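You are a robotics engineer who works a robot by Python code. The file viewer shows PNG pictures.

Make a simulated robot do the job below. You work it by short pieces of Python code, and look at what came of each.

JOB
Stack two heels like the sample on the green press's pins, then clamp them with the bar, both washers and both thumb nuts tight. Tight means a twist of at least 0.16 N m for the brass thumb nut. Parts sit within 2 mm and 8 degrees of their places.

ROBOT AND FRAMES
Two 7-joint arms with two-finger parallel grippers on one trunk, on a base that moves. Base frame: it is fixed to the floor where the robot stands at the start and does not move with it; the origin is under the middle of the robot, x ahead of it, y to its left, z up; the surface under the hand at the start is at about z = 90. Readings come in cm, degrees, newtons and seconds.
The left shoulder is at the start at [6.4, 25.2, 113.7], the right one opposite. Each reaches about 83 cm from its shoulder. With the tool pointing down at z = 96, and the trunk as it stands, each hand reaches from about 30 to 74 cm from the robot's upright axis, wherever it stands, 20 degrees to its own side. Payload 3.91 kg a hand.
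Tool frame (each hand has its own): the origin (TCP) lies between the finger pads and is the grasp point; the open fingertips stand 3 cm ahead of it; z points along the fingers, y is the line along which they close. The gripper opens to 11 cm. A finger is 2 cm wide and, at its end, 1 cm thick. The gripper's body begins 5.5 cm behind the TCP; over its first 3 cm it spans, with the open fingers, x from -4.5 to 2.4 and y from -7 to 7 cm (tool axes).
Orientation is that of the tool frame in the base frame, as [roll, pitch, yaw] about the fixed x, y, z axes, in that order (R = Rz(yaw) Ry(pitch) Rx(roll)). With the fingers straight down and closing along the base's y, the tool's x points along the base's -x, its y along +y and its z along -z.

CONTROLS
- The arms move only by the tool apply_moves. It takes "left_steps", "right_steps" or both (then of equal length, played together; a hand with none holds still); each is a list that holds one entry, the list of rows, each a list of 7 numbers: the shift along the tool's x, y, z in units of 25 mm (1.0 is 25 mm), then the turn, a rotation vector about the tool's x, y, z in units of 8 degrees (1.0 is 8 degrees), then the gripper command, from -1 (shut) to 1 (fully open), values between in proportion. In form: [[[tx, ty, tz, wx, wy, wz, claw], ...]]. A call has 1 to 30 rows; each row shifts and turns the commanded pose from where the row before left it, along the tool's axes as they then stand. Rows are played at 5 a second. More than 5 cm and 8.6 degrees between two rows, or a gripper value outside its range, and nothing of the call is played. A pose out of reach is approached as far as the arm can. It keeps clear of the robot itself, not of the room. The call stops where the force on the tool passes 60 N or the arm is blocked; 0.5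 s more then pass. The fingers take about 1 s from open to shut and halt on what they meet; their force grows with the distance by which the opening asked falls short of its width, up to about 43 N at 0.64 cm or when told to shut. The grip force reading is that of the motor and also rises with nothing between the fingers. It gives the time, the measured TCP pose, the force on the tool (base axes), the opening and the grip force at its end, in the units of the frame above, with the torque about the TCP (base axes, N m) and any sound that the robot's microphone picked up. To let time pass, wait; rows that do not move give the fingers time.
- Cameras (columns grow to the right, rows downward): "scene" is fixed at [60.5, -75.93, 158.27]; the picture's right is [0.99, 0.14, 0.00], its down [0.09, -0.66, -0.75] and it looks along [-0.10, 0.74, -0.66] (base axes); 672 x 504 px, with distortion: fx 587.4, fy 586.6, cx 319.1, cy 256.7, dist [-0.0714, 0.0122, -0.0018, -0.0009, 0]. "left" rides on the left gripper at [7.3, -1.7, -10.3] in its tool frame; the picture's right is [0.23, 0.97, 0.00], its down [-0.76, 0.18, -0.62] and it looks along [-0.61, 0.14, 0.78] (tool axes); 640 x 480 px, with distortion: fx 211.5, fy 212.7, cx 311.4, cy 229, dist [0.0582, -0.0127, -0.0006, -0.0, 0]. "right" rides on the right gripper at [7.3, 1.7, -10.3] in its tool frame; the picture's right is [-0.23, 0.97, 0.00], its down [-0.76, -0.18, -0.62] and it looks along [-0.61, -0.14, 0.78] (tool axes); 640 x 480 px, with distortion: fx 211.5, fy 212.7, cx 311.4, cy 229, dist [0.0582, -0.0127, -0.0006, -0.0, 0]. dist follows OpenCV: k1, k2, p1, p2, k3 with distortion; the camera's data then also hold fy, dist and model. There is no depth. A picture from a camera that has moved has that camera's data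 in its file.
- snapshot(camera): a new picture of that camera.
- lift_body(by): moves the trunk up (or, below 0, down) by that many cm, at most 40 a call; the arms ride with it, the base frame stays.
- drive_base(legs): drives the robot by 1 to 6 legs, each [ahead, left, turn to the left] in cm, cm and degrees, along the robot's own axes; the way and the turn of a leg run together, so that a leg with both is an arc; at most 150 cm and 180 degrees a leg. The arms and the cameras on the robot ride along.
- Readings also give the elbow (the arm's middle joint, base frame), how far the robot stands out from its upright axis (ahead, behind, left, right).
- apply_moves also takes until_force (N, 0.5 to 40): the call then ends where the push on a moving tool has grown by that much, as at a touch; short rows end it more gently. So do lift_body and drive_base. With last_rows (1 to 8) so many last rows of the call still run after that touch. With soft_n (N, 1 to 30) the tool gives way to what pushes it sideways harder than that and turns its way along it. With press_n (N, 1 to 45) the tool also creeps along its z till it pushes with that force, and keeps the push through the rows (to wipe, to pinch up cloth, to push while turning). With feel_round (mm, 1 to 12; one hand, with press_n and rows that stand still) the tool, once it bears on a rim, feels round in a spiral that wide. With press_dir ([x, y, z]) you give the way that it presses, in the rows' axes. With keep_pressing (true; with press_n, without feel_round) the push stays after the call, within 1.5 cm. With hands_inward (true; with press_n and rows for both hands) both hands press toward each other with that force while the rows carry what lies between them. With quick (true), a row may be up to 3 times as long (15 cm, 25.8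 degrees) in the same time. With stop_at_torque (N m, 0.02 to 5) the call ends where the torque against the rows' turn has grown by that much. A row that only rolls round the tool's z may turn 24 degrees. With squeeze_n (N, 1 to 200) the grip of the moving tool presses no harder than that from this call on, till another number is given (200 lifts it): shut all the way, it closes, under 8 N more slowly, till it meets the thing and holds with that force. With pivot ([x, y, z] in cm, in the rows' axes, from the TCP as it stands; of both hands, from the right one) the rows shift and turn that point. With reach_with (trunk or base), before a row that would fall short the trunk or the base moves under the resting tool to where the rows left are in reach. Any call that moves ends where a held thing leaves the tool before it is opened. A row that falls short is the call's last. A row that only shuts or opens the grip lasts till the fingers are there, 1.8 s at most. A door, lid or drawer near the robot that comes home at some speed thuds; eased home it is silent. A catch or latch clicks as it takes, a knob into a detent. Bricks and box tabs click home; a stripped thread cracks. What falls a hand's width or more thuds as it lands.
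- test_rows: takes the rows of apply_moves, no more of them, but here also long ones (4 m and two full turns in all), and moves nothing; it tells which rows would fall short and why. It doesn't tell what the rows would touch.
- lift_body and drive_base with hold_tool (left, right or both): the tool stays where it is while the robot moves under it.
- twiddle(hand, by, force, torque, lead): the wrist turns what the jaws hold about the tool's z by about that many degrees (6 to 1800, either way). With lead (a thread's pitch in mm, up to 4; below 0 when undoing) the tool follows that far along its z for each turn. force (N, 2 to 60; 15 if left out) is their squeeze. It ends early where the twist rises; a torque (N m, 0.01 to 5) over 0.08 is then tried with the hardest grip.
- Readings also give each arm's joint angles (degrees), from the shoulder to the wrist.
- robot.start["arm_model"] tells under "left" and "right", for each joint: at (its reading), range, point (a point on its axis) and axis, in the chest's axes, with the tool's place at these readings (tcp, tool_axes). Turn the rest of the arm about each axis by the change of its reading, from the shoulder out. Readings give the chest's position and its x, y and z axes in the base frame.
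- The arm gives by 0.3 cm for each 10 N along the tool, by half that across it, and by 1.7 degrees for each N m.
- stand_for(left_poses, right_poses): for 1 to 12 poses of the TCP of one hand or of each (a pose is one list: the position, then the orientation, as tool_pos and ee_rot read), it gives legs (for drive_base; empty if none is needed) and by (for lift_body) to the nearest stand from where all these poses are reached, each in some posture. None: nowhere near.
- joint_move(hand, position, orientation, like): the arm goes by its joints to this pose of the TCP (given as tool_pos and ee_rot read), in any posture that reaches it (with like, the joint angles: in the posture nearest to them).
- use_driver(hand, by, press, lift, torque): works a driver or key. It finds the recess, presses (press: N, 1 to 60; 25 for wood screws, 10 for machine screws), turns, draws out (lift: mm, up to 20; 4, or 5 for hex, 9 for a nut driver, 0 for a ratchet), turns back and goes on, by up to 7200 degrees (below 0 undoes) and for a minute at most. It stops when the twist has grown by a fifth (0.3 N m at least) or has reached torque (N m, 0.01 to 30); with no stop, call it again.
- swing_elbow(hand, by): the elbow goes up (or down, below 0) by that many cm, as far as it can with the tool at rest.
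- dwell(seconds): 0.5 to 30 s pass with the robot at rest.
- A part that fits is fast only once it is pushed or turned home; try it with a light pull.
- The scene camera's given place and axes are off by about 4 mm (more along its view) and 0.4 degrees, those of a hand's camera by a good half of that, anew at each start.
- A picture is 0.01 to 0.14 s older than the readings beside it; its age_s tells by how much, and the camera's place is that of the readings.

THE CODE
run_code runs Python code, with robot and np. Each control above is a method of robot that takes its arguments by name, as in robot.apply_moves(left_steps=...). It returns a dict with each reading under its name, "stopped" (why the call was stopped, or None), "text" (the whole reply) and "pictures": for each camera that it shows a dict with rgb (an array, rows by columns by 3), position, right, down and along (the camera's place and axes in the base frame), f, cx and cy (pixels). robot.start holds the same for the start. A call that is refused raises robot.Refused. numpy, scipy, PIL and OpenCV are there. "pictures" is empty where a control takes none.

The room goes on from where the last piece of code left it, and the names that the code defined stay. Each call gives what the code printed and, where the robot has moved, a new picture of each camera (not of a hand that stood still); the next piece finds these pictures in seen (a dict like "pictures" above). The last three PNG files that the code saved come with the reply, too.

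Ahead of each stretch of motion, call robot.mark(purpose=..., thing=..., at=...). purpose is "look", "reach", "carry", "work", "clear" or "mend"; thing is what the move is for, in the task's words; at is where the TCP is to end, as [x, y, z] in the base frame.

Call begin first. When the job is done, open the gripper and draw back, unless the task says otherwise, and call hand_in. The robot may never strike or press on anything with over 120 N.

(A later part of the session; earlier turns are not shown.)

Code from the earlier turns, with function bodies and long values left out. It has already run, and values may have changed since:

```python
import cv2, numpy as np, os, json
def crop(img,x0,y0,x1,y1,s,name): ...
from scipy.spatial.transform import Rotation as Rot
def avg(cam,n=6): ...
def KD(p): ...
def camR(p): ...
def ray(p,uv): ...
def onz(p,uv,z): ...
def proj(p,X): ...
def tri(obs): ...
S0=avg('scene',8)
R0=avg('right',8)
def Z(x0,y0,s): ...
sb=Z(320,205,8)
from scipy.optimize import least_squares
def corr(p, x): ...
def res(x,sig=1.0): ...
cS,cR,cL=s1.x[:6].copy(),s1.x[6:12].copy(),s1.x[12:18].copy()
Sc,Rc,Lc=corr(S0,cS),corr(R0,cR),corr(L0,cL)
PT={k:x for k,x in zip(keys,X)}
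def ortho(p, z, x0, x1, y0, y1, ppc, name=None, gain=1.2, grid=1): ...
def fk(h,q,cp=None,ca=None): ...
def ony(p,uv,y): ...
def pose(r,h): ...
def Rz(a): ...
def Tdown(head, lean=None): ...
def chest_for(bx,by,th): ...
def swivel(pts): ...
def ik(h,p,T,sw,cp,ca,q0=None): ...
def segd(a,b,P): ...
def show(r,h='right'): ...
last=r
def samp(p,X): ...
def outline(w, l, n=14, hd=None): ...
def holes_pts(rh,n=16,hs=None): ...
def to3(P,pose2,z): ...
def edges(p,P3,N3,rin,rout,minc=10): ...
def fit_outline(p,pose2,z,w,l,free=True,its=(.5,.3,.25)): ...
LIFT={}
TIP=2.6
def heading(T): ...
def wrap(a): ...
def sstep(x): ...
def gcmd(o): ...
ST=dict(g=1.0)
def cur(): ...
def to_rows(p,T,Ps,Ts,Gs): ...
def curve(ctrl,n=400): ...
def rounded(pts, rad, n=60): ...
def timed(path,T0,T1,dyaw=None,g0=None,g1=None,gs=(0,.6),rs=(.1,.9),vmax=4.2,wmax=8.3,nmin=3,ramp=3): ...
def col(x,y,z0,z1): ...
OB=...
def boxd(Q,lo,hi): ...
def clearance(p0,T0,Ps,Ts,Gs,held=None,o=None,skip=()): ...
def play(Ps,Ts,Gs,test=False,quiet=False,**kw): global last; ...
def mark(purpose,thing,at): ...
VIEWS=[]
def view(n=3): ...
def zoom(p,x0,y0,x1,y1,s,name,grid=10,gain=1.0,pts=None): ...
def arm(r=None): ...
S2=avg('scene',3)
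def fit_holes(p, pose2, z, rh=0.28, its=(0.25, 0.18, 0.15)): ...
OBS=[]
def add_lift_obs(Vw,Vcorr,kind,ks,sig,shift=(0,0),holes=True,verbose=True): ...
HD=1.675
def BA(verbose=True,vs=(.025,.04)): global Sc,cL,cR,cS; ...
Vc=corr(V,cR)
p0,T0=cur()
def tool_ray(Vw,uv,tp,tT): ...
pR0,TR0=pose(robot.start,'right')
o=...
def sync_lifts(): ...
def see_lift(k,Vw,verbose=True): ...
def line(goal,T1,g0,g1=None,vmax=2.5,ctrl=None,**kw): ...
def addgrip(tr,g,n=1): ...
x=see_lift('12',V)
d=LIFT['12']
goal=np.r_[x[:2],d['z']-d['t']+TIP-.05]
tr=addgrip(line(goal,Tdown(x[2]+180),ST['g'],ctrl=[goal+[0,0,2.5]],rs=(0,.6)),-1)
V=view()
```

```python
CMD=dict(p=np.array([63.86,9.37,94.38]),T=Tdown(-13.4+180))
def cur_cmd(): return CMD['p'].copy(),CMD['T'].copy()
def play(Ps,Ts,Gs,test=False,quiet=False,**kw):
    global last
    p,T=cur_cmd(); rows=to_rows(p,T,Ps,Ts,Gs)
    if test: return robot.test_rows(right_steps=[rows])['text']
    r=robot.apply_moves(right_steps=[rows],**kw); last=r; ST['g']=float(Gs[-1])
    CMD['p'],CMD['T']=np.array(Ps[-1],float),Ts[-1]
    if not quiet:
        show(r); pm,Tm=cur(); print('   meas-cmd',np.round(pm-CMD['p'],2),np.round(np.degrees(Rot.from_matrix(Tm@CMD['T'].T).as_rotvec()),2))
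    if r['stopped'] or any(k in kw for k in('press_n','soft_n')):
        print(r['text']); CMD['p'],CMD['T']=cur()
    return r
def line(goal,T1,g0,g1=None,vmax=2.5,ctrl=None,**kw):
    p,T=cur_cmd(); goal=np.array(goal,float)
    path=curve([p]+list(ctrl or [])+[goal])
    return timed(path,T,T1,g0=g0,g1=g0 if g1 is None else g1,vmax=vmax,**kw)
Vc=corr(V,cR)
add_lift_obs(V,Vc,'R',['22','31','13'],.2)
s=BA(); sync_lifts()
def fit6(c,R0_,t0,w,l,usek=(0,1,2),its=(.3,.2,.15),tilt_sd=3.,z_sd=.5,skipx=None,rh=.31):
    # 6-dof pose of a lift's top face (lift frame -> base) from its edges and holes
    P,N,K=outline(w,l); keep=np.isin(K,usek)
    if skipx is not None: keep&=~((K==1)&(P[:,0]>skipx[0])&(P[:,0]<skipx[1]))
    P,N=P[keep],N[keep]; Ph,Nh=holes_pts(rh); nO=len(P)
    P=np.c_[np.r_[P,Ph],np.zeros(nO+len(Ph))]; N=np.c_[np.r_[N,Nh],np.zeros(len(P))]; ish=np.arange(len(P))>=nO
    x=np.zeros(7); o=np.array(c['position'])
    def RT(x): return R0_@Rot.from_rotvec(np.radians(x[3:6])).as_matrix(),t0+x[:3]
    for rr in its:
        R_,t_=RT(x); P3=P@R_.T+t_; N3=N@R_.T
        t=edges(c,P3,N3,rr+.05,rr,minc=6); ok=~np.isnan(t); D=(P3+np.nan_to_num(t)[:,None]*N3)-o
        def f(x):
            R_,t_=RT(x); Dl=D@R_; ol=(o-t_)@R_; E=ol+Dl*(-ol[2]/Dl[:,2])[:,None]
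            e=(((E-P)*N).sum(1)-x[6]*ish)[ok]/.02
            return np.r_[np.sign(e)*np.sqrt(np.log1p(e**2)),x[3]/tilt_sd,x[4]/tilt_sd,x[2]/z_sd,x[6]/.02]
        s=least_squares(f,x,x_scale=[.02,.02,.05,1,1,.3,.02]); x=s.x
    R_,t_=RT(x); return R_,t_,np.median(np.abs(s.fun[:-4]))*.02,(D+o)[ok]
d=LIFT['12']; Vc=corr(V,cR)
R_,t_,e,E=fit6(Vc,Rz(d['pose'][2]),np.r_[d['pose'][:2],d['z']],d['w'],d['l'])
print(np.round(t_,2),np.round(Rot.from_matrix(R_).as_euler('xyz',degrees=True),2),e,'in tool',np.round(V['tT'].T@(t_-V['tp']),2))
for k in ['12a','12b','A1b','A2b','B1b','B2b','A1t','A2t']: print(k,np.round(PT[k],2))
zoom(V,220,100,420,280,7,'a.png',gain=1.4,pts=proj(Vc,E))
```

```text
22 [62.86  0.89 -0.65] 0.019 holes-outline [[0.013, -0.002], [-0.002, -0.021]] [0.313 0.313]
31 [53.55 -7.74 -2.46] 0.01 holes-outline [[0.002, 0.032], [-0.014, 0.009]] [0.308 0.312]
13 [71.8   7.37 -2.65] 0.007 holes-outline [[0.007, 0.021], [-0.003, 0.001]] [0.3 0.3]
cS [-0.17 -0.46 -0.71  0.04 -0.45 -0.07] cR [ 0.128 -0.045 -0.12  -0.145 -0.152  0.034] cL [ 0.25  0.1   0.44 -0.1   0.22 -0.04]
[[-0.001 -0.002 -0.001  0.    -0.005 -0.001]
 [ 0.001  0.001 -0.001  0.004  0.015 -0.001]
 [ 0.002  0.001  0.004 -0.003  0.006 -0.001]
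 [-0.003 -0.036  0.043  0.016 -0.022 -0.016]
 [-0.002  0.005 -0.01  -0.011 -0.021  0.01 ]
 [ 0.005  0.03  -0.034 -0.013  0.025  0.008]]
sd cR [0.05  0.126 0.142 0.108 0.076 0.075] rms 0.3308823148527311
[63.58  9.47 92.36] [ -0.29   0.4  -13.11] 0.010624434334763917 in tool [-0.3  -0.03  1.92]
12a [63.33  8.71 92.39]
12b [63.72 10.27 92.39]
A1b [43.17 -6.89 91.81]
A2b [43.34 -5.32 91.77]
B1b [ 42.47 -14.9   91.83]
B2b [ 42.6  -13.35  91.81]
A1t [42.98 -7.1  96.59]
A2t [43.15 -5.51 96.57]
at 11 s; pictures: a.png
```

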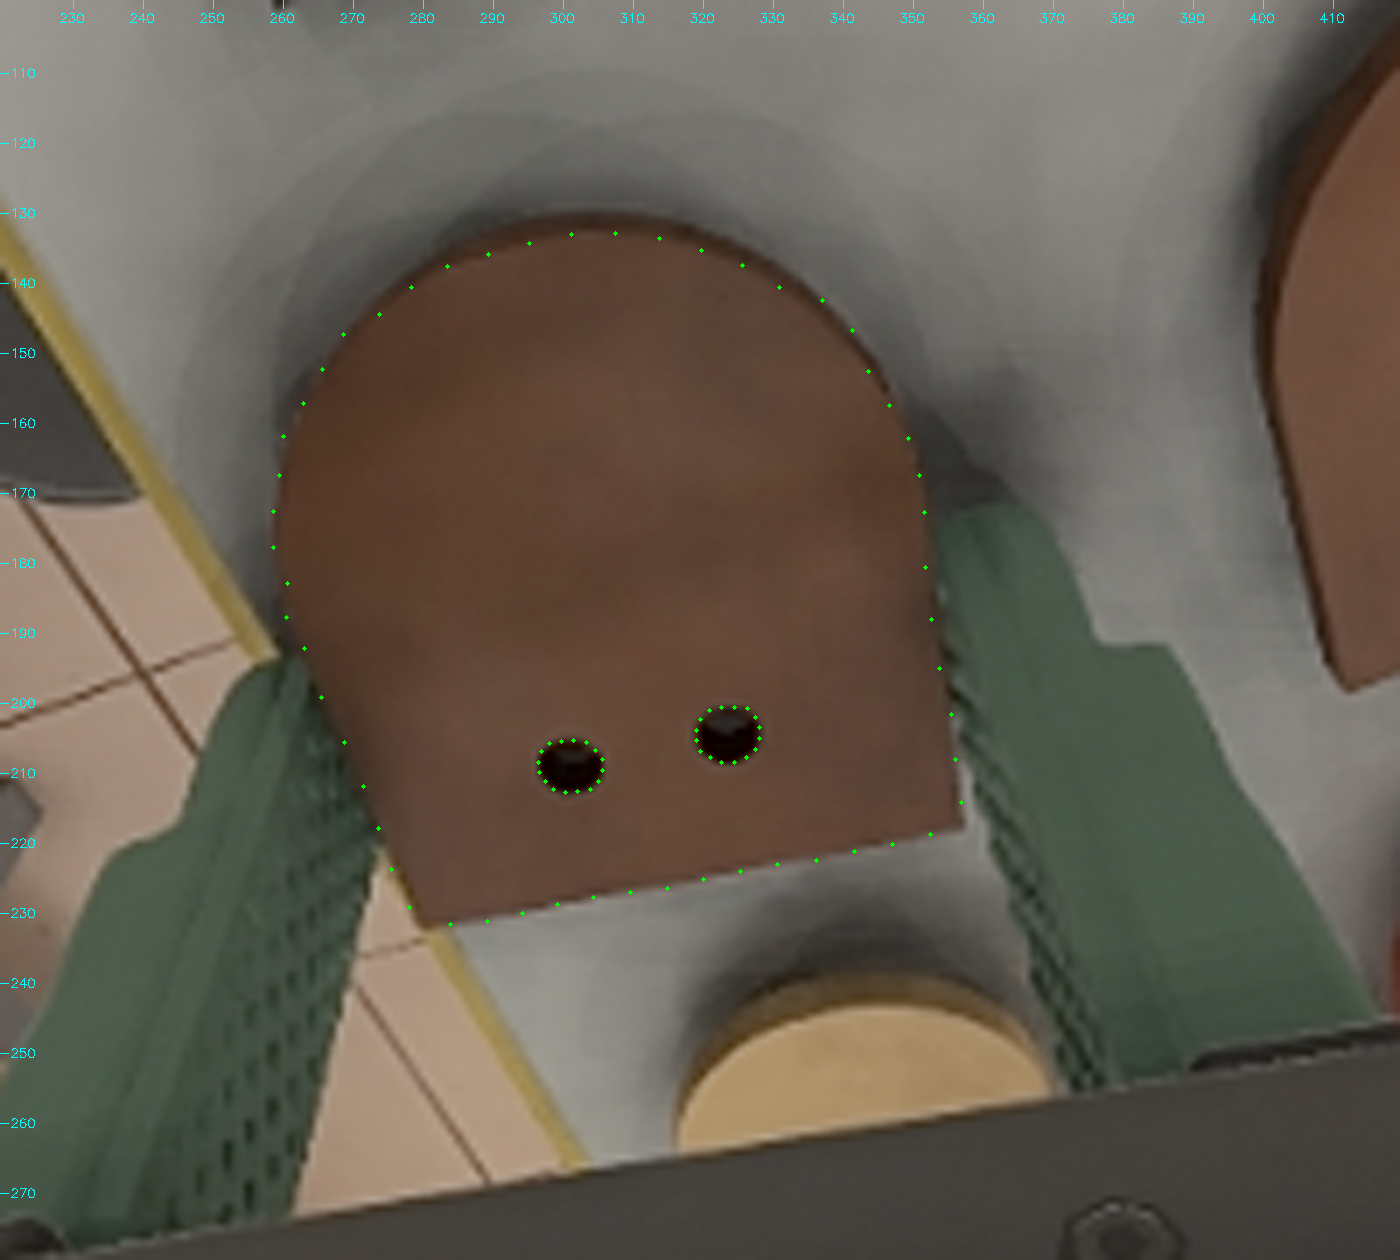

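```python
def press_model():
    pa=(PT['A1b']+PT['A2b'])/2; pb=(PT['B1b']+PT['B2b'])/2
    hd=np.degrees(np.arctan2(*(PT['studF_b']-PT['studN_b'])[[1,0]]))-90
    return dict(A=pa[:2],B=pb[:2],hd=hd,z=(pa[2]+pb[2])/2)
PR=press_model(); print(PR)
def set_ob():
    z=PR['z']
    OB['studN']=(col(*PT['studN_b'][:2],z,z+6.85),.4); OB['studF']=(col(*PT['studF_b'][:2],z,z+6.85),.4)
    for s_ in 'AB': OB['pins'+s_]=(np.r_[col(*PT[s_+'1b'][:2],z,z+4.6),col(*PT[s_+'2b'][:2],z,z+4.6)],.2)
set_ob()
HELD=dict(t=V['tT'].T@(t_-V['tp']),R=V['tT'].T@R_)
def place_pose(s_,ztop):
    # TCP pose that puts the held lift's top centre (between holes) at the pins, level
    yawl=np.degrees(np.arctan2(HELD['R'][1,0],HELD['R'][0,0]))
    T=Tdown(PR['hd']+180); Rl=T@HELD['R']; T=Rz(wrap(PR['hd']-np.degrees(np.arctan2(Rl[1,0],Rl[0,0]))))@T
    return np.r_[PR[s_],ztop]-T@HELD['t'],T
def heldbox(d): return ((HELD['t'][0]-HD,-d['w']/2,HELD['t'][2]),(HELD['t'][0]-HD+d['l'],d['w']/2,HELD['t'][2]+d['t']))
def carry_traj(d,s_,up=1.0):
    p,T=cur_cmd(); goal,T1=place_pose(s_,PR['z']+4.6+up+d['t'])
    path=curve([p,p+[0,0,6],[p[0],p[1],goal[2]+3],goal+[5,0,3],goal+[0,0,3],goal])
    tr=timed(path,T,T1,g0=-1,g1=-1,rs=(.15,.85))
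    return tr,goal,clearance(p,T,*tr,held=heldbox(d),o=d['w'])
tr,goal,cl=carry_traj(d,'A'); print(len(tr[0]),goal,cl,play(*tr,test=True))
if min(cl.values())>.5:
    mark('carry','heel lift (layer 1, brown)',goal); r=play(*tr)
    V=view(); Vc=corr(V,cR)
    zoom(V,140,40,560,300,3.4,'a.png',grid=20,gain=1.3,pts=proj(Vc,np.array([PT[k] for k in PT if k[0] in 'ABso'])))
```

```text
{'A': array([43.25809605, -6.10799179]), 'B': array([ 42.53664622, -14.1236424 ]), 'hd': np.float64(-5.397323559896492), 'z': np.float64(91.80594251093947)}
10 [43.54966243 -6.17016299 99.92102948] {'studF': 0.9, 'pinsA': 0.8, 'pinsB': 3.2} every row is in reach
t 13.2 stop None pos [43.28, -6.21, 99.89] rot [179.8, -0.2, -5.6] F [-0.5, 0.1, -0.3] M [-0.01, 0.02, -0.01] open 5.87 gf 20.9
   q [9.4, 86.1, 31.5, 136.1, -82.7, 102.3, 78.5] elbow [31.67, -33.73, 112.07] chest [0.91, 16.12, 114.34] {}
   meas-cmd [-0.27 -0.04 -0.03] [-0.22 -0.18  0.09]
at 13 s; pictures: scene, right, a.png
```

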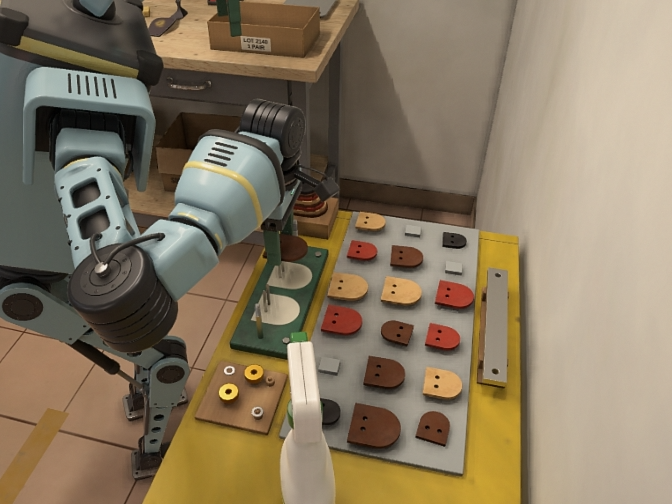

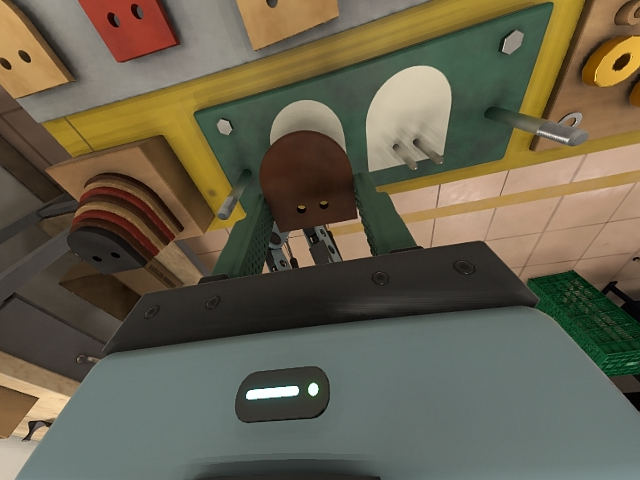

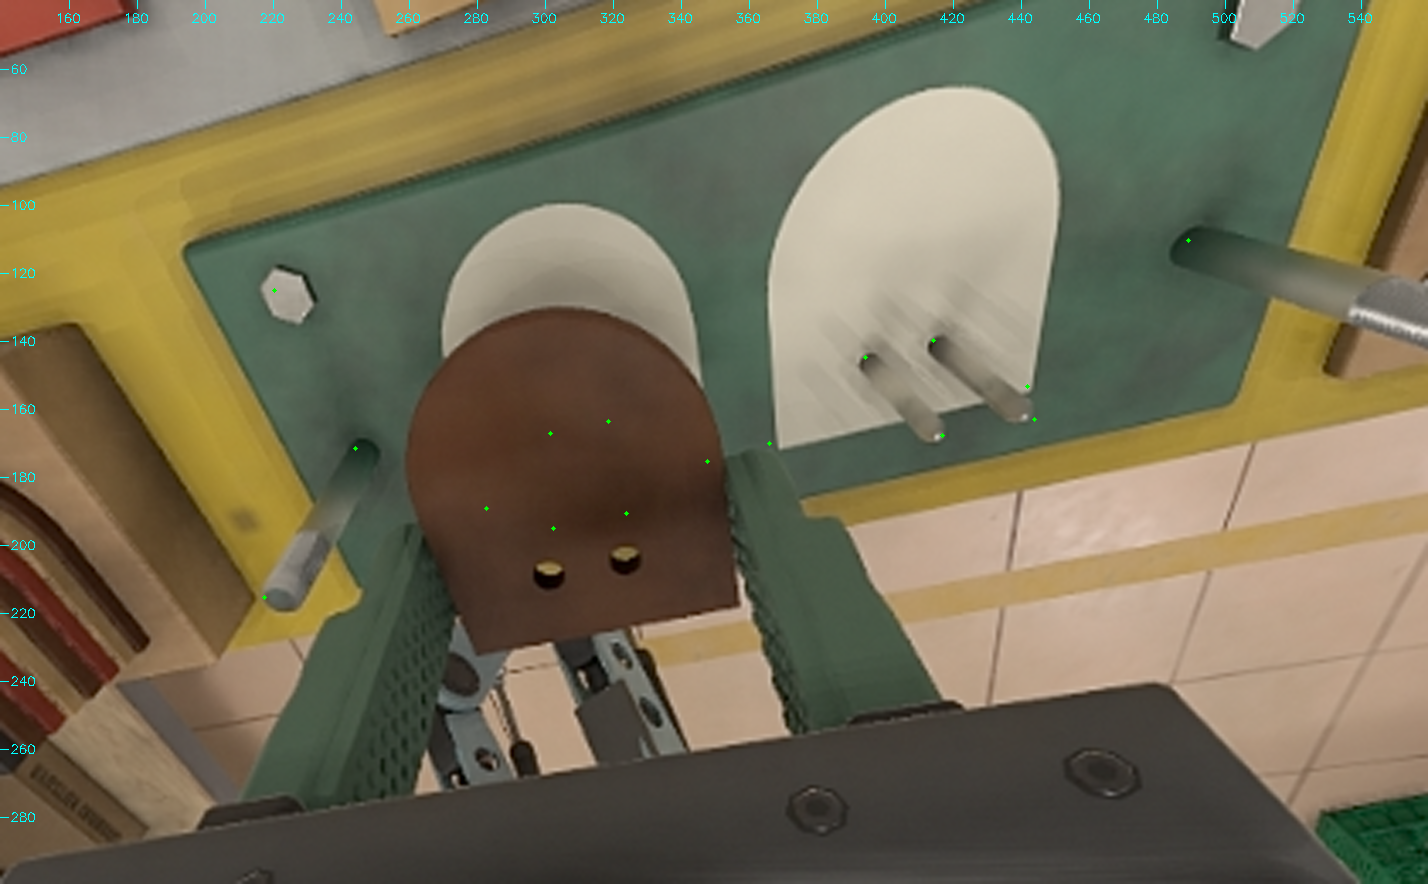

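```python
def view(n=3,keep=True):
    global last
    ims=[]
    for i in range(n+1):
        r=robot.snapshot(camera='right'); p=r['pictures']['right']
        if i: ims.append(p['rgb'].astype(np.float32))
    p=dict(p); p['rgb']=np.clip(np.mean(ims,0)+.5,0,255).astype(np.uint8)
    if 'right_tool_pos' in r: last=r
    p['tp'],p['tT']=cur()
    if keep: VIEWS.append(p)
    return p
r=robot.snapshot(camera='right'); print(r['text']); print(r['pictures']['right']['position'],V['position'])
V=view(); Vc=corr(V,cR); print(V['tp'],V['tT'].T@(V['position']-V['tp']))
for W in VIEWS: print(W['tp'],np.round(W['tT'].T@(W['position']-W['tp']),3))
zoom(V,360,90,600,190,6,'a.png',gain=1.3)
zoom(V,190,95,290,235,8,'b.png',gain=1.3)
zoom(V,480,0,640,150,8,'c.png',gain=1.3)
```

```text
taken
[ 50.13  -8.49 110.23] [ 50.13  -8.49 110.23]
[43.28 -6.21 99.89] [  7.07584715   1.6366732  -10.30971328]
[62.89  9.27 98.74] [  7.35    1.719 -10.407]
[63.86  9.37 94.28] [  7.356   1.619 -10.34 ]
[43.28 -6.21 99.89] [  7.076   1.637 -10.31 ]
[43.28 -6.21 99.89] [  7.076   1.637 -10.31 ]
at 13 s; pictures: a.png, b.png, c.png
```

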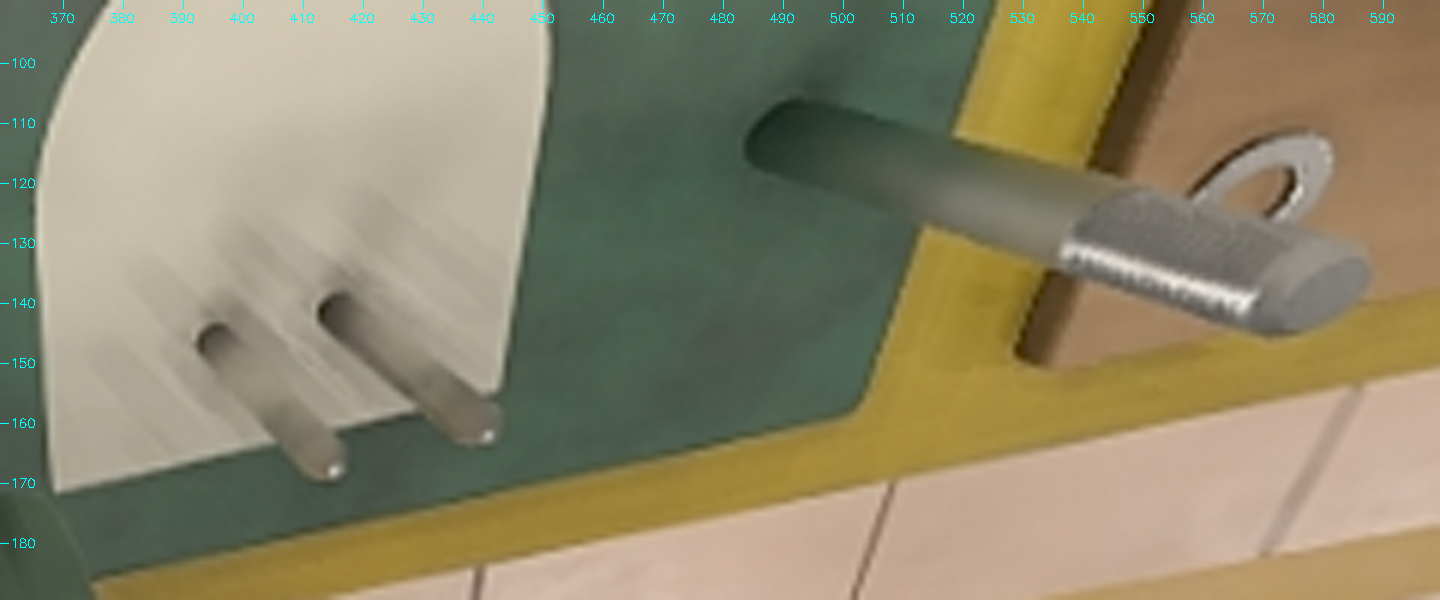

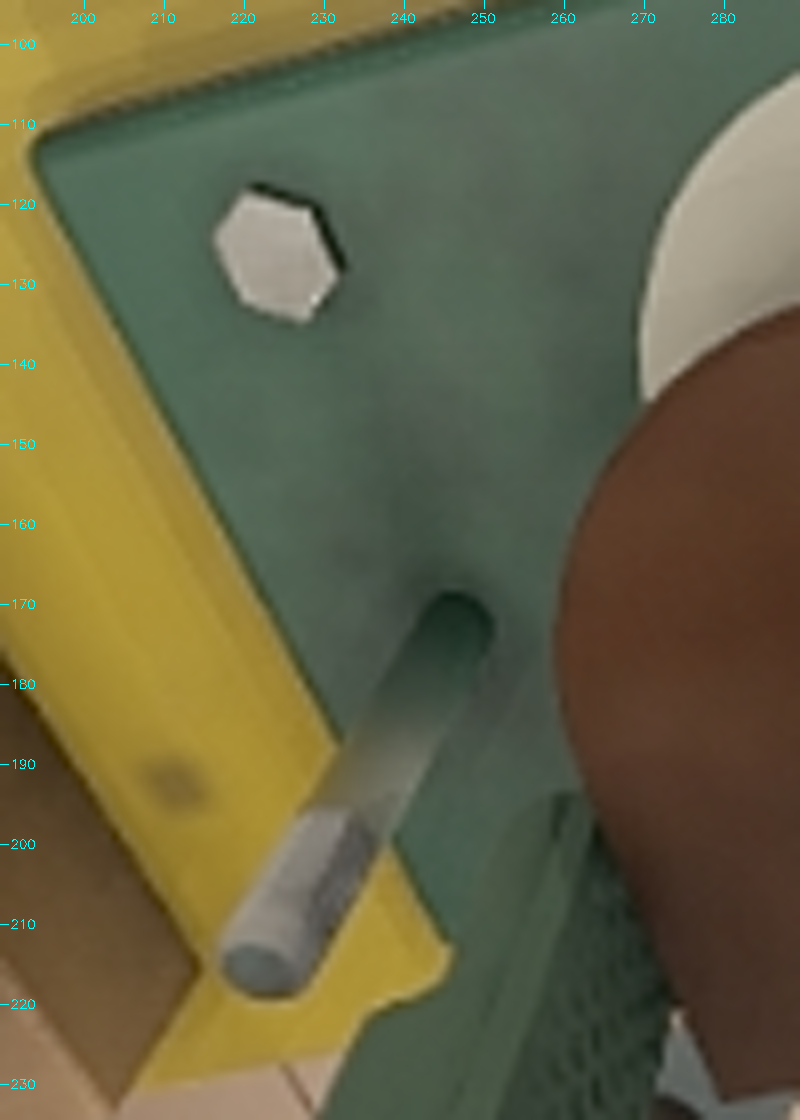

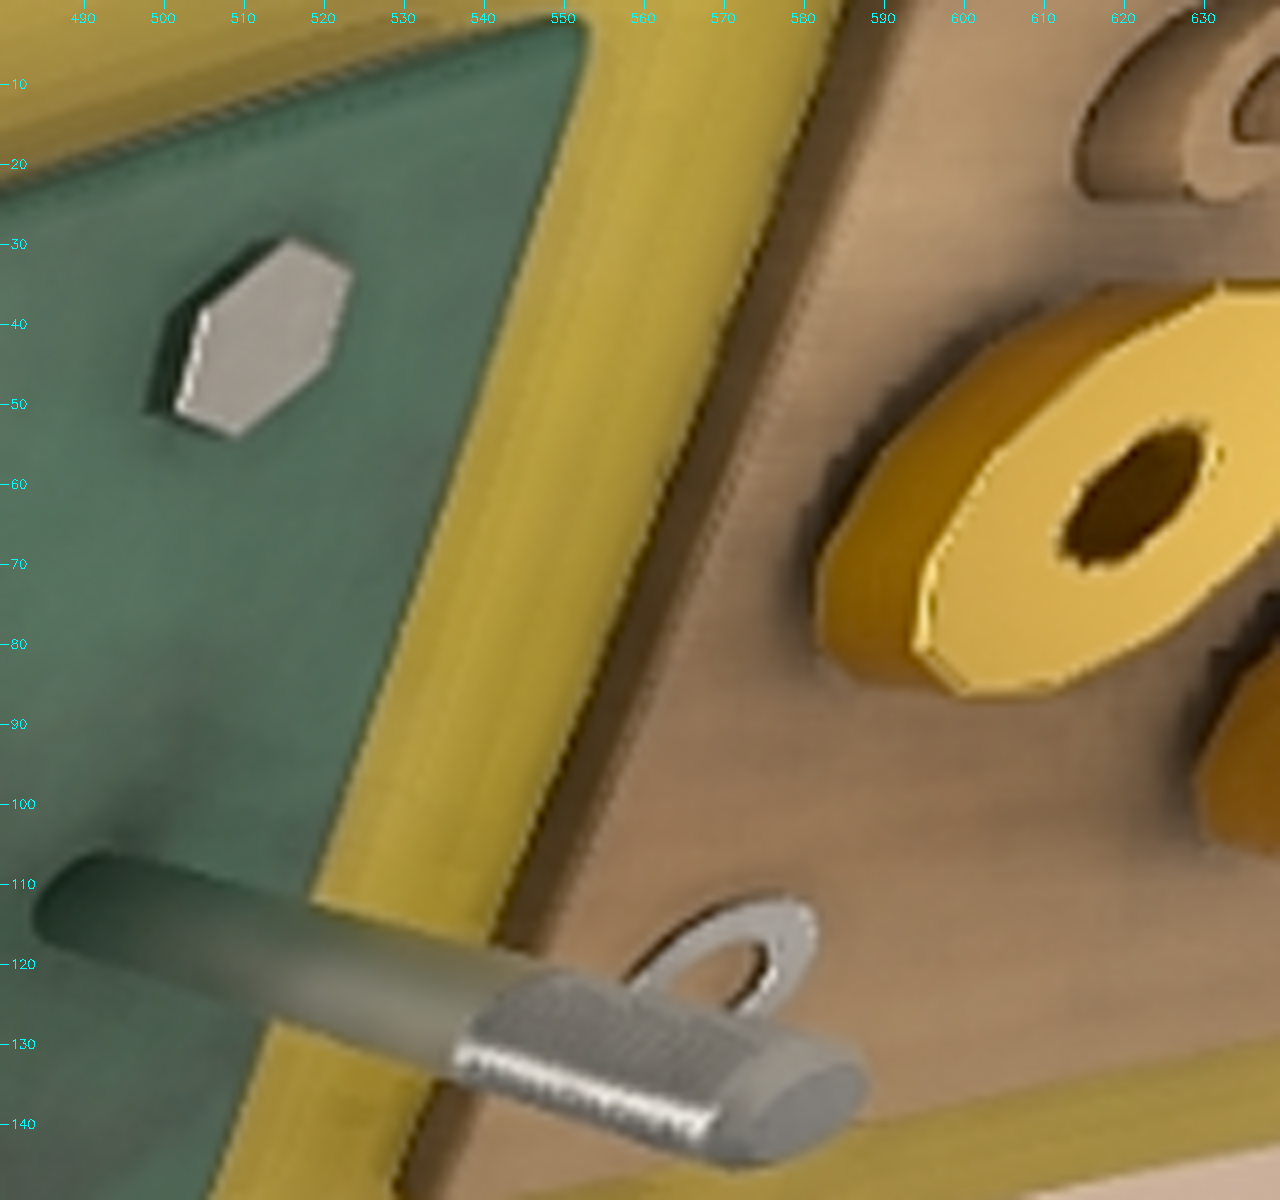

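```python
print(last['pictures']['right']['position'],last['pictures']['right']['age_s'])
Mn=np.array([[-0.23,0.97,0],[-0.76,-0.18,-0.62],[-0.61,-0.14,0.78]])
M0=camR(VIEWS[0])@VIEWS[0]['tT']
for W in VIEWS: print(np.round(np.degrees(Rot.from_matrix((camR(W)@W['tT']).T@M0).as_rotvec()),2))
za=Z(360,90,6); zb=Z(190,95,8); zc=Z(480,0,8)
for k,uv,sg in [('scrF',zb(276,255),.3),('scrN',zc(264,338),.3),('studF_tip',zb(252,968),.4),('studN_tip',zc(814,1112),.5),('studF_b',zb(455,630),.5),('studN_b',zc(88,900),.6),
             ('B2b',za(217,343),.4),('B1b',za(339,312),.4),('outB+',za(54,494),.4),('outB-',za(501,391),.5)]:
    OBS.append((V,'R',k,np.array(uv),sg))
add_lift_obs(V,Vc,'R',[],.3)
s=BA(vs=(.1,.1)); sync_lifts()
for k in ['A1b','A2b','B1b','B2b','studN_b','studF_b','studN_tip','studF_tip','scrF','scrN','outA+','outA-','outB+','outB-','12a','62a']: print(k,np.round(PT[k],2))
xv=s.x[18:].reshape(-1)[6*6:6*7]; Vp=corr(V,cR+xv)
zp=np.mean([PT[k][2] for k in['A1b','A2b','B1b','B2b','outB+','outB-','outA+','outA-']]); print('zp',zp)
PR=press_model()
for s_ in 'B':
    x,e,E=fit_outline(Vp,np.r_[PR[s_]-[.2,0],PR['hd']],zp,6.3,6.8); print(s_,np.round(x,3),e)
ortho(Vp,zp,38,52,-24,4,48,'a.png')
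```

```text
Traceback (most recent call last):
  File "code25", line 2, in <module>
    print(last['pictures']['right']['position'],last['pictures']['right']['age_s'])
          ~~~~~~~~~~~~~~~~^^^^^^^^^
KeyError: 'right'
at 13 s; pictures: none, as the robot has not moved
```

```python
M0=camR(VIEWS[0])@VIEWS[0]['tT']
for W in VIEWS: print(np.round(np.degrees(Rot.from_matrix((camR(W)@W['tT']).T@M0).as_rotvec()),2))
za=Z(360,90,6); zb=Z(190,95,8); zc=Z(480,0,8)
for k,uv,sg in [('scrF',zb(276,255),.3),('scrN',zc(264,338),.3),('studF_tip',zb(252,968),.4),('studN_tip',zc(814,1112),.5),('studF_b',zb(455,630),.5),('studN_b',zc(88,900),.6),
             ('B2b',za(217,343),.4),('B1b',za(339,312),.4),('outB+',za(54,494),.4),('outB-',za(501,391),.5)]:
    OBS.append((V,'R',k,np.array(uv),sg))
s=BA(vs=(.1,.1)); sync_lifts()
for k in ['A1b','A2b','B1b','B2b','studN_b','studF_b','studN_tip','studF_tip','scrF','scrN','outA+','outA-','outB+','outB-','12a','62a']: print(k,np.round(PT[k],2))
xv=s.x[18:].reshape(-1)[6*6:6*7]; Vp=corr(V,cR+xv)
zp=np.mean([PT[k][2] for k in['A1b','A2b','B1b','B2b','outB+','outB-','outA+','outA-']]); print('zp',zp)
PR=press_model()
for s_ in 'B':
    x,e,E=fit_outline(Vp,np.r_[PR[s_]-[.2,0],PR['hd']],zp,6.3,6.8); print(s_,np.round(x,3),e)
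ortho(Vp,zp,38,52,-24,4,48,'a.png')
```

```text
[0. 0. 0.]
[-0.03 -0.09 -0.01]
[ 0.02  0.11 -0.06]
[ 0.02  0.11 -0.06]
cS [-0.24 -0.43 -0.69  0.   -0.41 -0.02] cR [ 0.079 -0.052 -0.075 -0.022 -0.118  0.05 ] cL [ 0.18  0.08  0.36 -0.01  0.23 -0.01]
[[-0.015 -0.027 -0.019  0.    -0.026 -0.001]
 [-0.038  0.025  0.003 -0.001  0.013 -0.006]
 [ 0.029  0.013  0.058 -0.001  0.036 -0.001]
 [ 0.055 -0.05   0.11   0.002  0.012  0.006]
 [ 0.023  0.034 -0.077 -0.033 -0.028  0.05 ]
 [ 0.08   0.035  0.004 -0.004  0.011 -0.007]
 [-0.108 -0.052 -0.052  0.032 -0.027 -0.034]]
sd cR [0.074 0.132 0.147 0.113 0.112 0.115] rms 0.3487605084407769
A1b [43.12 -6.93 91.75]
A2b [43.29 -5.36 91.71]
B1b [ 42.41 -14.94  91.78]
B2b [ 42.53 -13.37  91.75]
studN_b [ 42.7  -20.2   91.72]
studF_b [44.57 -0.27 91.77]
studN_tip [ 42.72 -20.19  98.62]
studF_tip [44.6  -0.25 98.63]
scrF [48.54 -0.65 92.04]
scrN [ 46.7  -20.55  92.04]
outA+ [41.8  -2.85 91.65]
outA- [41.2  -9.15 91.79]
outB+ [ 41.05 -10.85  91.66]
outB- [ 40.46 -17.1   91.71]
12a [63.31  8.69 92.3 ]
62a [ 59.44 -34.11  92.19]
zp 91.72335165475417
B [ 42.466 -14.097  -5.383   6.226   6.814] 0.0067224530347045125
at 13 s; pictures: a.png
```

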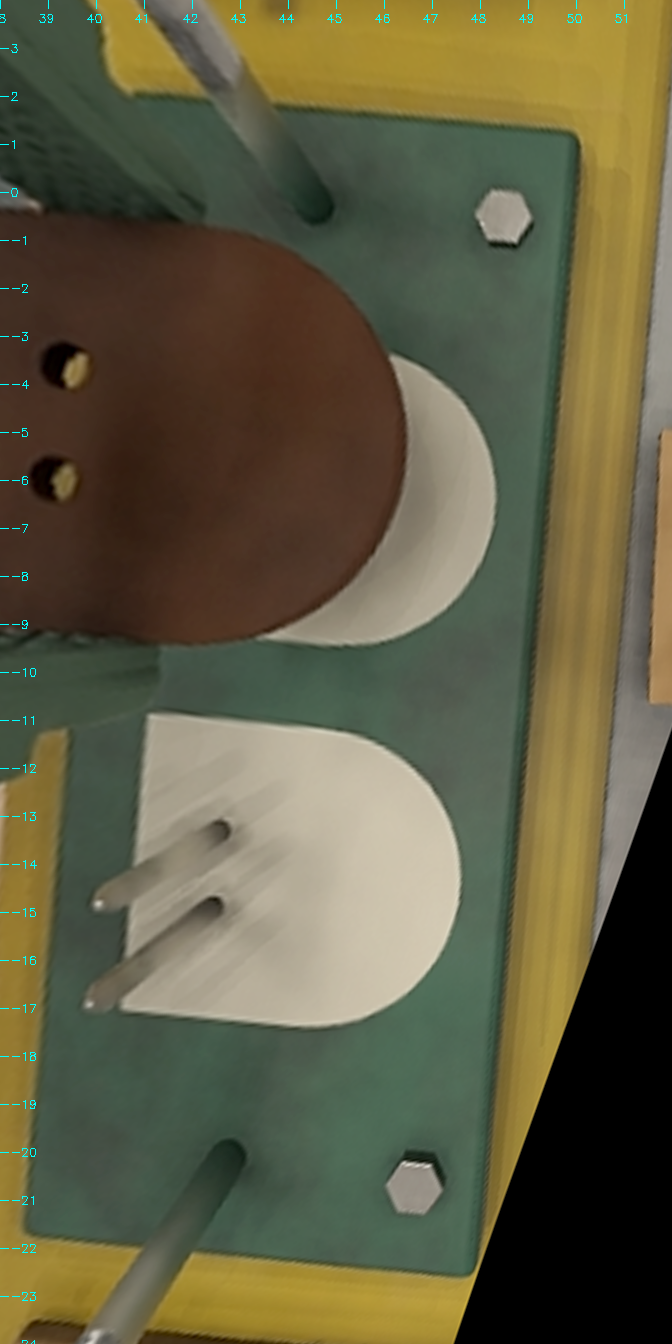

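```python
PO=np.array([42.84,-10.145,91.72]); PH=-5.35
def PF(x,y,z=0): return PO+Rz(PH)@np.array([x,y,z],float)
PR=dict(A=PF(0,4)[:2],B=PF(0,-4)[:2],hd=PH,z=PO[2])
for k,v in dict(A1b=PF(0,3.2),A2b=PF(0,4.8),B1b=PF(0,-4.8),B2b=PF(0,-3.2),studN_b=PF(.81,-10),studF_b=PF(.81,10)).items(): PT[k]=v
set_ob()
SCR=[PF(4.8,10,.32),PF(4.8,-10,.32)]
def greenish(c): return (c[...,1]-c[...,0])/(c.sum(-1)/3+5)
def loc_press(Vw,verbose=True,dbg=None):
    x=np.zeros(6); P,N,K=outline(6.23,6.81,n=20)
    P3=np.r_[to3(P,np.r_[PR['A'],PH],PO[2]),to3(P,np.r_[PR['B'],PH],PO[2])]; N3=np.c_[np.r_[N,N]@Rz(PH)[:2,:2].T,np.zeros(2*len(N))]
    for it,rr in enumerate((.5,.25,.2)):
        c=corr(Vw,cR+x); ts=np.linspace(-rr,rr,41); cl=samp(c,P3[:,None]+ts[None,:,None]*N3[:,None]); lum=cl.mean(2); gr=greenish(cl)
        t=np.full(len(P3),np.nan)
        for i in range(len(P3)):
            if gr[i,-5:].mean()<.15: continue
            lo=lum[i,-5:].mean(); j=int(np.argmax(lum[i])); hi=lum[i,j]; cj=cl[i,j]
            if hi<1.45*lo or cj[2]<.72*cj[0] or abs(gr[i,j])>.08: continue
            k=np.where(lum[i]>(lo+hi)/2)[0][-1]
            if k>=39: continue
            hi=lum[i,max(0,k-int(.1/rr*20)-1):k+1].max(); m=(lo+hi)/2; k=np.where(lum[i]>m)[0][-1]
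            if k>=39: continue
            t[i]=ts[k]+(lum[i,k]-m)/(lum[i,k]-lum[i,k+1]+1e-6)*(ts[1]-ts[0])
        ok=~np.isnan(t); uv=proj(c,P3[ok]+t[ok,None]*N3[ok]) if ok.any() else np.zeros((0,2))
        su=[];sp=[]
        for Sx in SCR:
            g=np.arange(-1.1,1.11,.03); XX,YY=np.meshgrid(g,g); Q=Sx+np.stack([XX,YY,0*XX],-1); u=proj(c,Q.reshape(-1,3))
            if u.min()<0 or u[:,0].max()>639: continue
            cl2=samp(c,Q); red=cl2[...,0]; bg=np.median(red[np.hypot(XX,YY)>.95]); fg=np.median(red[np.hypot(XX,YY)<.25])
            if fg<bg+15: continue
            m=(red>(bg+fg)/2).astype(np.uint8); n,lab=cv2.connectedComponents(m); m=lab==lab[len(g)//2,len(g)//2]
            if .7<m.sum()*.03**2<1.05: su.append(proj(c,Q[m].mean(0))); sp.append(Sx)
        def f(x):
            c=corr(Vw,cR+x); r=[x[:3]/.2,x[3:]/.15]
            if len(uv): e=((onz(c,uv,PO[2])-P3[ok])*N3[ok]).sum(1)/.03; r.append(np.sign(e)*np.sqrt(np.log1p(e**2)))
            if su: r.append(((proj(c,np.array(sp))-np.array(su))/.2).ravel())
            return np.concatenate(r)
        s=least_squares(f,x,x_scale=.05); x=s.x
    c=corr(Vw,cR+x)
    if verbose: print('press fit',np.round(x,3),'edges',ok.sum(),'med',round(np.median(np.abs(s.fun[6:6+ok.sum()]))*.03,3),'screws',np.round(s.fun[6+ok.sum():]*.2,2))
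    if dbg: zoom(Vw,100,10,600,260,3,dbg,grid=20,gain=1.3,pts=np.r_[uv,np.array(su).reshape(-1,2),proj(c,np.array([PF(0,y,4.5) for y in(-4.8,-3.2,3.2,4.8)]))])
    return c
def cam_to_tcp(c):
    # TCP pose that goes with a located camera (nominal mount + fitted correction)
    T=camR(c).T@MT; return np.array(c['position'])-T@OT,T
_c=corr(dict(position=np.array([7.3,1.7,-10.35]),right=M0[0],down=M0[1],along=M0[2]),cR); MT=camR(_c); OT=_c['position']
def see_held(c,d,verbose=True):
    tp,tT=cam_to_tcp(c)
    R_,t_,e,E=fit6(c,tT@HELD['R'],tp+tT@HELD['t'],d['w'],d['l'],z_sd=.2)
    HELD['t']=tT.T@(t_-tp); HELD['R']=tT.T@R_
    if verbose: print('held in tool',np.round(HELD['t'],2),'rpy',np.round(Rot.from_matrix(R_).as_euler('xyz',degrees=True),2),'e',round(e,3),'n',len(E),'| tcp seen-cmd',np.round(tp-CMD['p'],2),'seen-read',np.round(tp-cur()[0],2))
    return R_,t_,E
c=loc_press(V,dbg='a.png'); R_,t_,E=see_held(c,d); print(t_,PR['A'],t_[:2]-PR['A'])
```

```text
press fit [-0.063 -0.071 -0.1   -0.039 -0.139 -0.03 ] edges 106 med 0.006 screws [-0.06 -0.03 -0.28  0.09]
held in tool [-0.27  0.01  1.91] rpy [ 0.73  1.27 -6.12] e 0.016 n 86 | tcp seen-cmd [-0.33  0.09 -0.05] seen-read [-0.06  0.13 -0.02]
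[42.95537451 -6.06313767 97.95804579] [43.21295794 -6.16242516] [-0.25758344  0.09928749]
at 13 s; pictures: a.png
```

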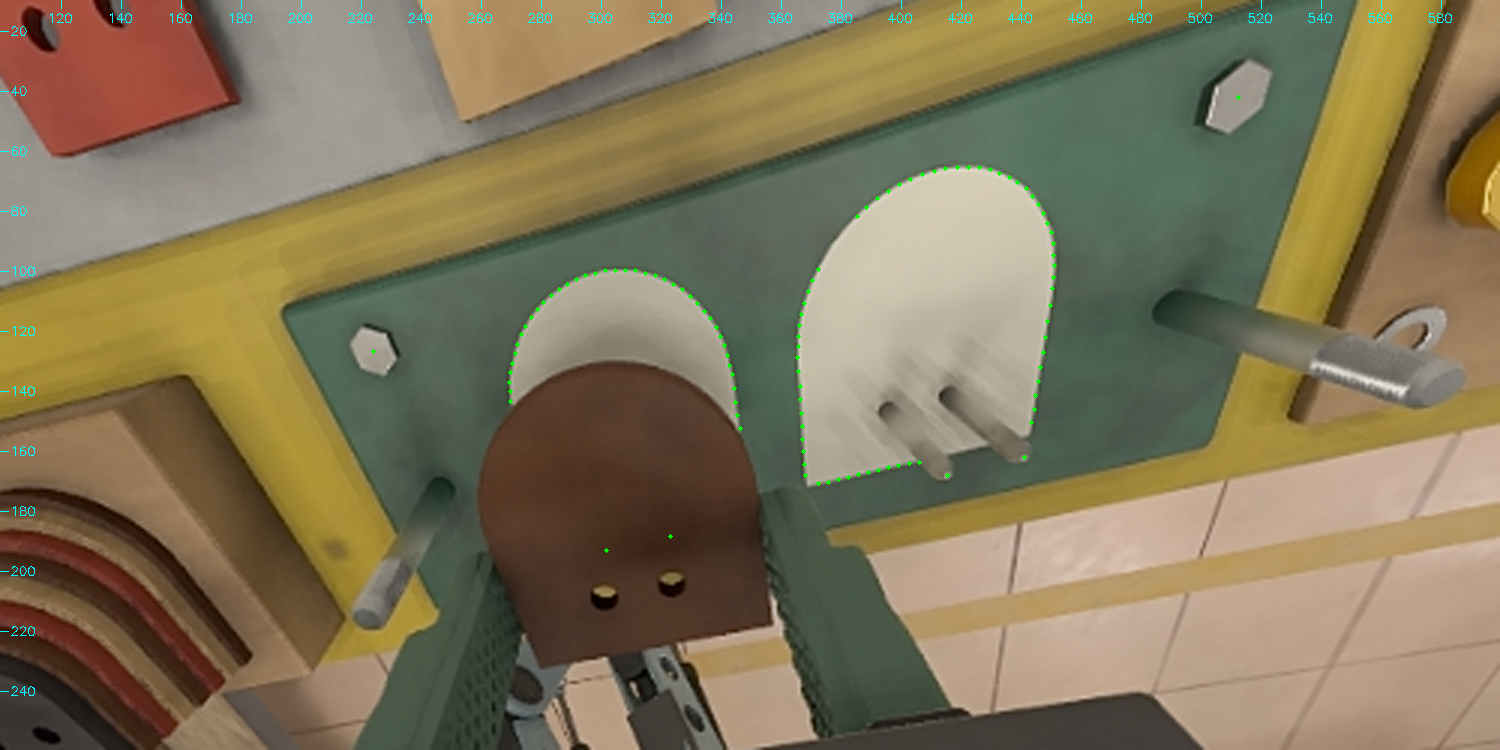

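```python
def yaw_of(R_): return np.degrees(np.arctan2(R_[1,0],R_[0,0]))
def align_goal(s_,R_,t_,ztop,gain=1.0):
    p,T=cur_cmd(); dy=wrap(PH-yaw_of(R_))*gain
    dp=np.r_[(PR[s_]-t_[:2])*gain,ztop-t_[2]]
    arm_=T@HELD['t']; T1=Rz(dy)@T
    return p+dp+arm_-Rz(dy)@arm_,T1
goal,T1=align_goal('A',R_,t_,PO[2]+4.55+.25+d['t'])
tr=line(goal,T1,-1,vmax=1,rs=(0,1),nmin=2,ramp=1); mark('carry','heel lift (layer 1, brown)',goal)
r=play(*tr); V=view(); c=loc_press(V); R_,t_,E=see_held(c,d); print(t_,t_[:2]-PR['A'])
zoom(V,240,120,400,250,9,'a.png',gain=1.4,pts=np.r_[proj(c,E),proj(c,np.array([PF(0,y,4.5) for y in(3.2,4.8)]))])
```

```text
t 14.1 stop None pos [43.54, -6.41, 99.03] rot [-179.8, -0.2, -4.6] F [0.4, -0.3, -0.8] M [-0.01, -0.02, 0.01] open 5.87 gf 21.3
   q [8.7, 84.9, 30.9, 135.7, -84.5, 102.2, 76.5] elbow [31.11, -34.17, 111.23] chest [0.9, 16.1, 114.34] {}
   meas-cmd [-0.27 -0.14 -0.05] [ 0.18 -0.22  0.32]
press fit [ 0.093  0.065  0.03  -0.058 -0.087  0.021] edges 100 med 0.009 screws [ 0.01  0.02 -0.29  0.05]
held in tool [-0.25  0.01  1.9 ] rpy [ 0.85  2.   -5.21] e 0.016 n 86 | tcp seen-cmd [-0.3  -0.09 -0.06] seen-read [-0.03  0.06 -0.01]
[43.2628545  -6.34610398 97.11619772] [ 0.04989656 -0.18367882]
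at 14 s; pictures: scene, right, a.png
```

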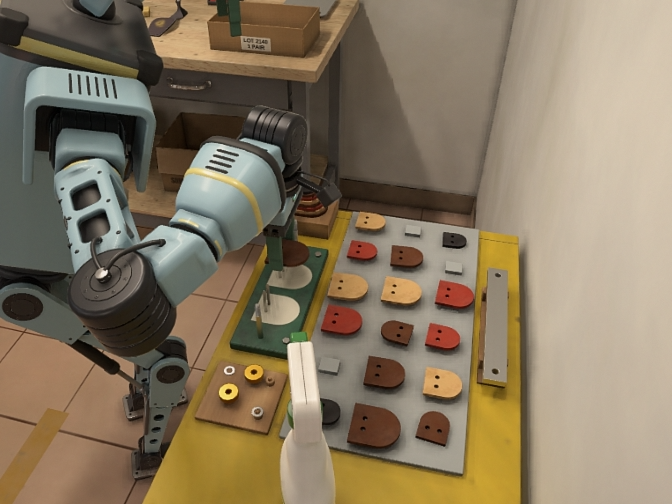

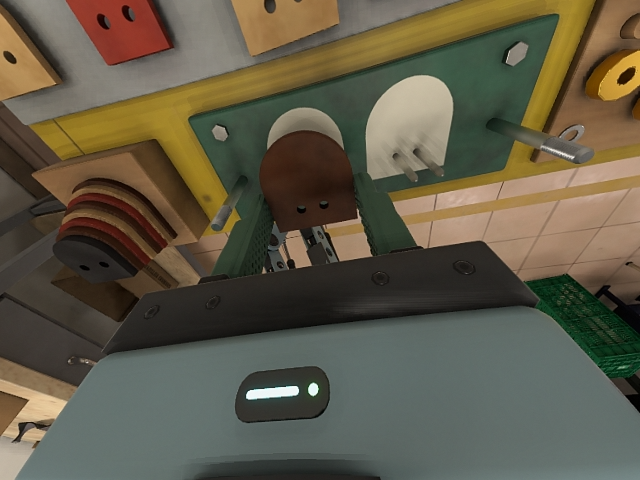

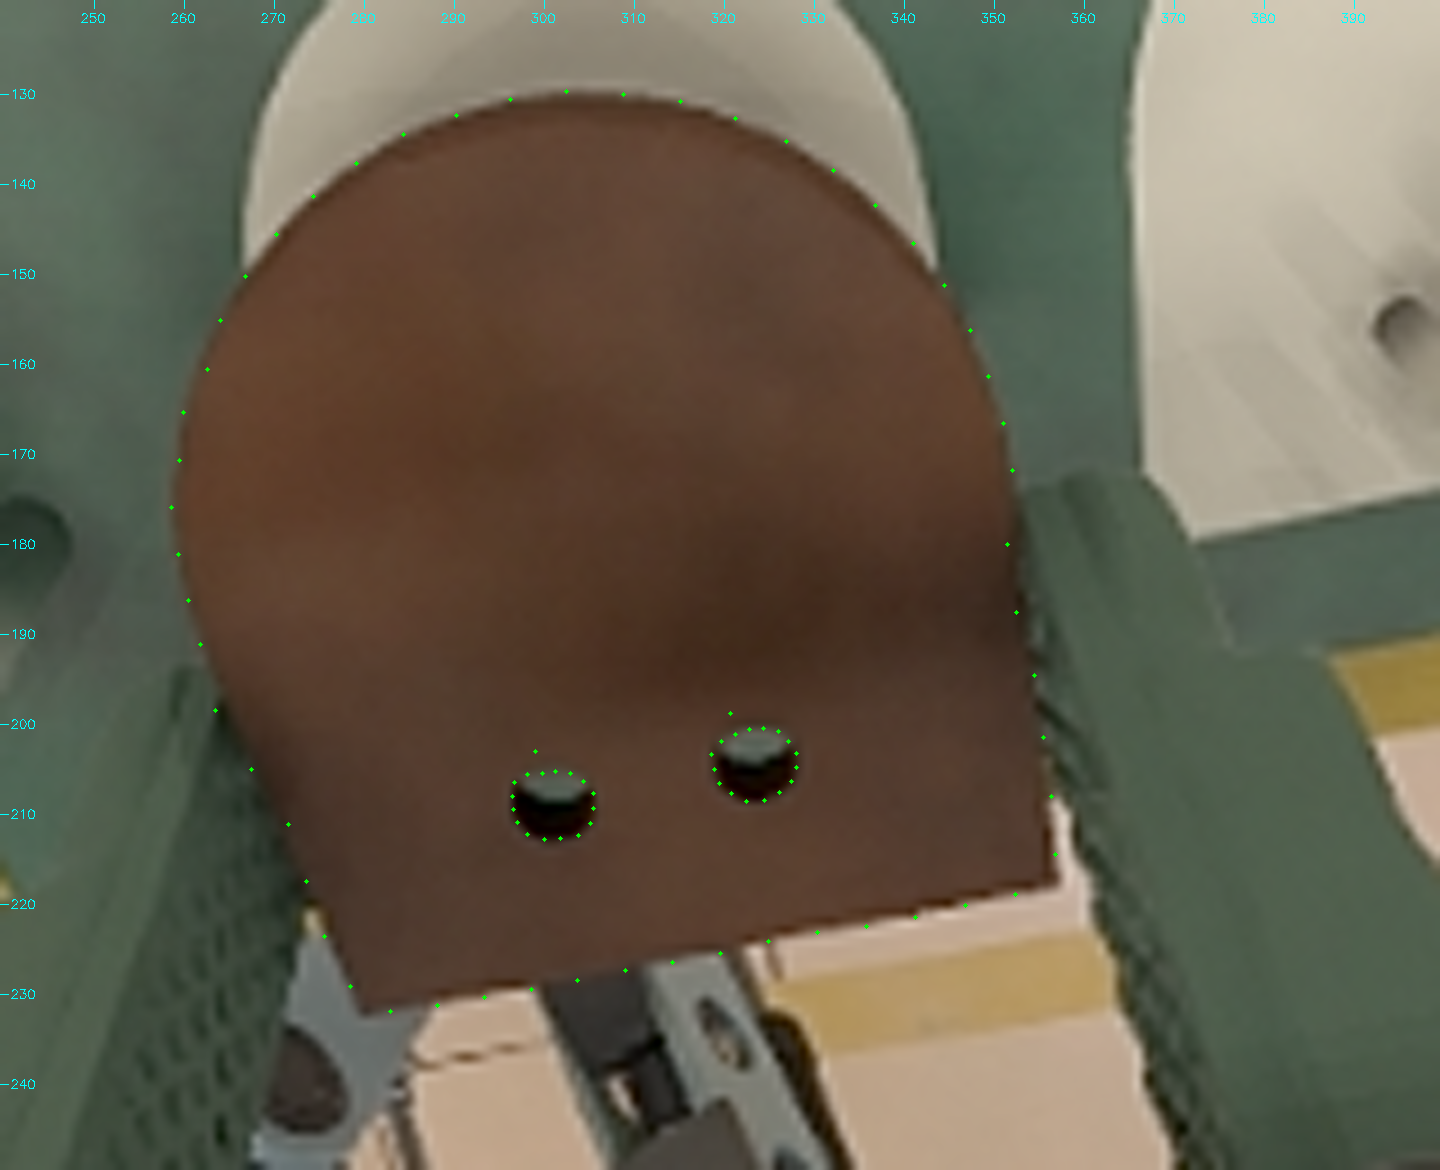

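```python
def down_traj(goal,T1,z_end,g=-1,first=.12,step=.5):
    p,T=cur_cmd(); Ps=[np.r_[goal[:2],p[2]-first]]; z=p[2]-first
    n=int(np.ceil((z-z_end)/step)); Ps+=[np.r_[goal[:2],zz] for zz in np.linspace(z,z_end,n+1)[1:]]
    return np.array(Ps),[T1]*len(Ps),np.full(len(Ps),g)
goal,T1=align_goal('A',R_,t_,PO[2]+d['t'],gain=.8); print(goal)
tr=down_traj(goal,T1,goal[2]-.15); mark('carry','heel lift (layer 1, brown)',goal)
r=play(*tr,until_force=5); V=view(); c=loc_press(V,dbg='a.png'); R_,t_,E=see_held(c,d); print(t_,t_[:2]-PR['A'],t_[2]-PO[2])
```

```text
[43.76749834 -6.11934659 94.28678598]
t 16.9 stop stopped in row 11 (right hand): the force on the tool changed by as much as was asked; the commanded pose now lies on the row's line, as far along as the tool got pos [43.68, -6.23, 94.61] rot [-179.8, -0.2, -4.6] F [0.6, -0.2, 1.3] M [0.07, -0.03, -0.06] open 5.87 gf 21.2
   q [1.5, 83.6, 28.4, 136.2, -92.0, 96.2, 75.5] elbow [30.76, -34.31, 110.29] chest [0.78, 16.12, 114.5] {}
   meas-cmd [-0.09 -0.11  0.47] [ 0.18 -0.22  0.44]
clock: 16.9
left_tool_pos: [25.25, 36.95, 119.78]
left_ee_rot: [-180.0, 0.0, -152.3]
left_contact_force: [0.2, -0.3, 0.1]
left_ft_torque: [-0.03, 0.0, 0.0]
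left_opening: 11.0
left_gripper_force: 0.2
left_joint angles: [141.4, 23.5, -71.2, 107.3, 121.7, -108.4, 92.9]
left_elbow: [11.0, 61.74, 127.58]
right_tool_pos: [43.68, -6.23, 94.61]
right_ee_rot: [-179.8, -0.2, -4.6]
right_contact_force: [0.6, -0.2, 1.3]
right_ft_torque: [0.07, -0.03, -0.06]
right_opening: 5.87
right_gripper_force: 21.2
right_joint angles: [1.5, 83.6, 28.4, 136.2, -92.0, 96.2, 75.5]
right_elbow: [30.76, -34.31, 110.29]
right joints allow a turn about the tool's z of: [90.0, -240.0]
trunk travel left (down, up): [-39.9, 11.5]
robot x, y, heading: [-3.28, 13.92, 27.6]
stands out: [43.1, 29.1, 42.6, 65.6]
chest position: [0.78, 16.12, 114.5]
chest axes: [[0.7899, 0.4146, -0.4518], [-0.4647, 0.8854, 0.0], [0.4, 0.21, 0.8921]]
stopped in row 11 (right hand): the force on the tool changed by as much as was asked; the commanded pose now lies on the row's line, as far along as the tool got
press fit [ 0.146 -0.063  0.042 -0.185 -0.14  -0.018] edges 97 med 0.008 screws [ 0.01 -0.02 -0.32 -0.02]
held in tool [-0.25  0.02  1.97] rpy [ 0.77  4.32 -4.58] e 0.017 n 86 | tcp seen-cmd [-0.07 -0.01 -0.09] seen-read [-0.07 -0.01 -0.09]
[43.35938472 -6.24122419 92.54377922] [ 0.14642678 -0.07879903] 0.8237792247360147
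at 17 s; pictures: scene, right, a.png
```

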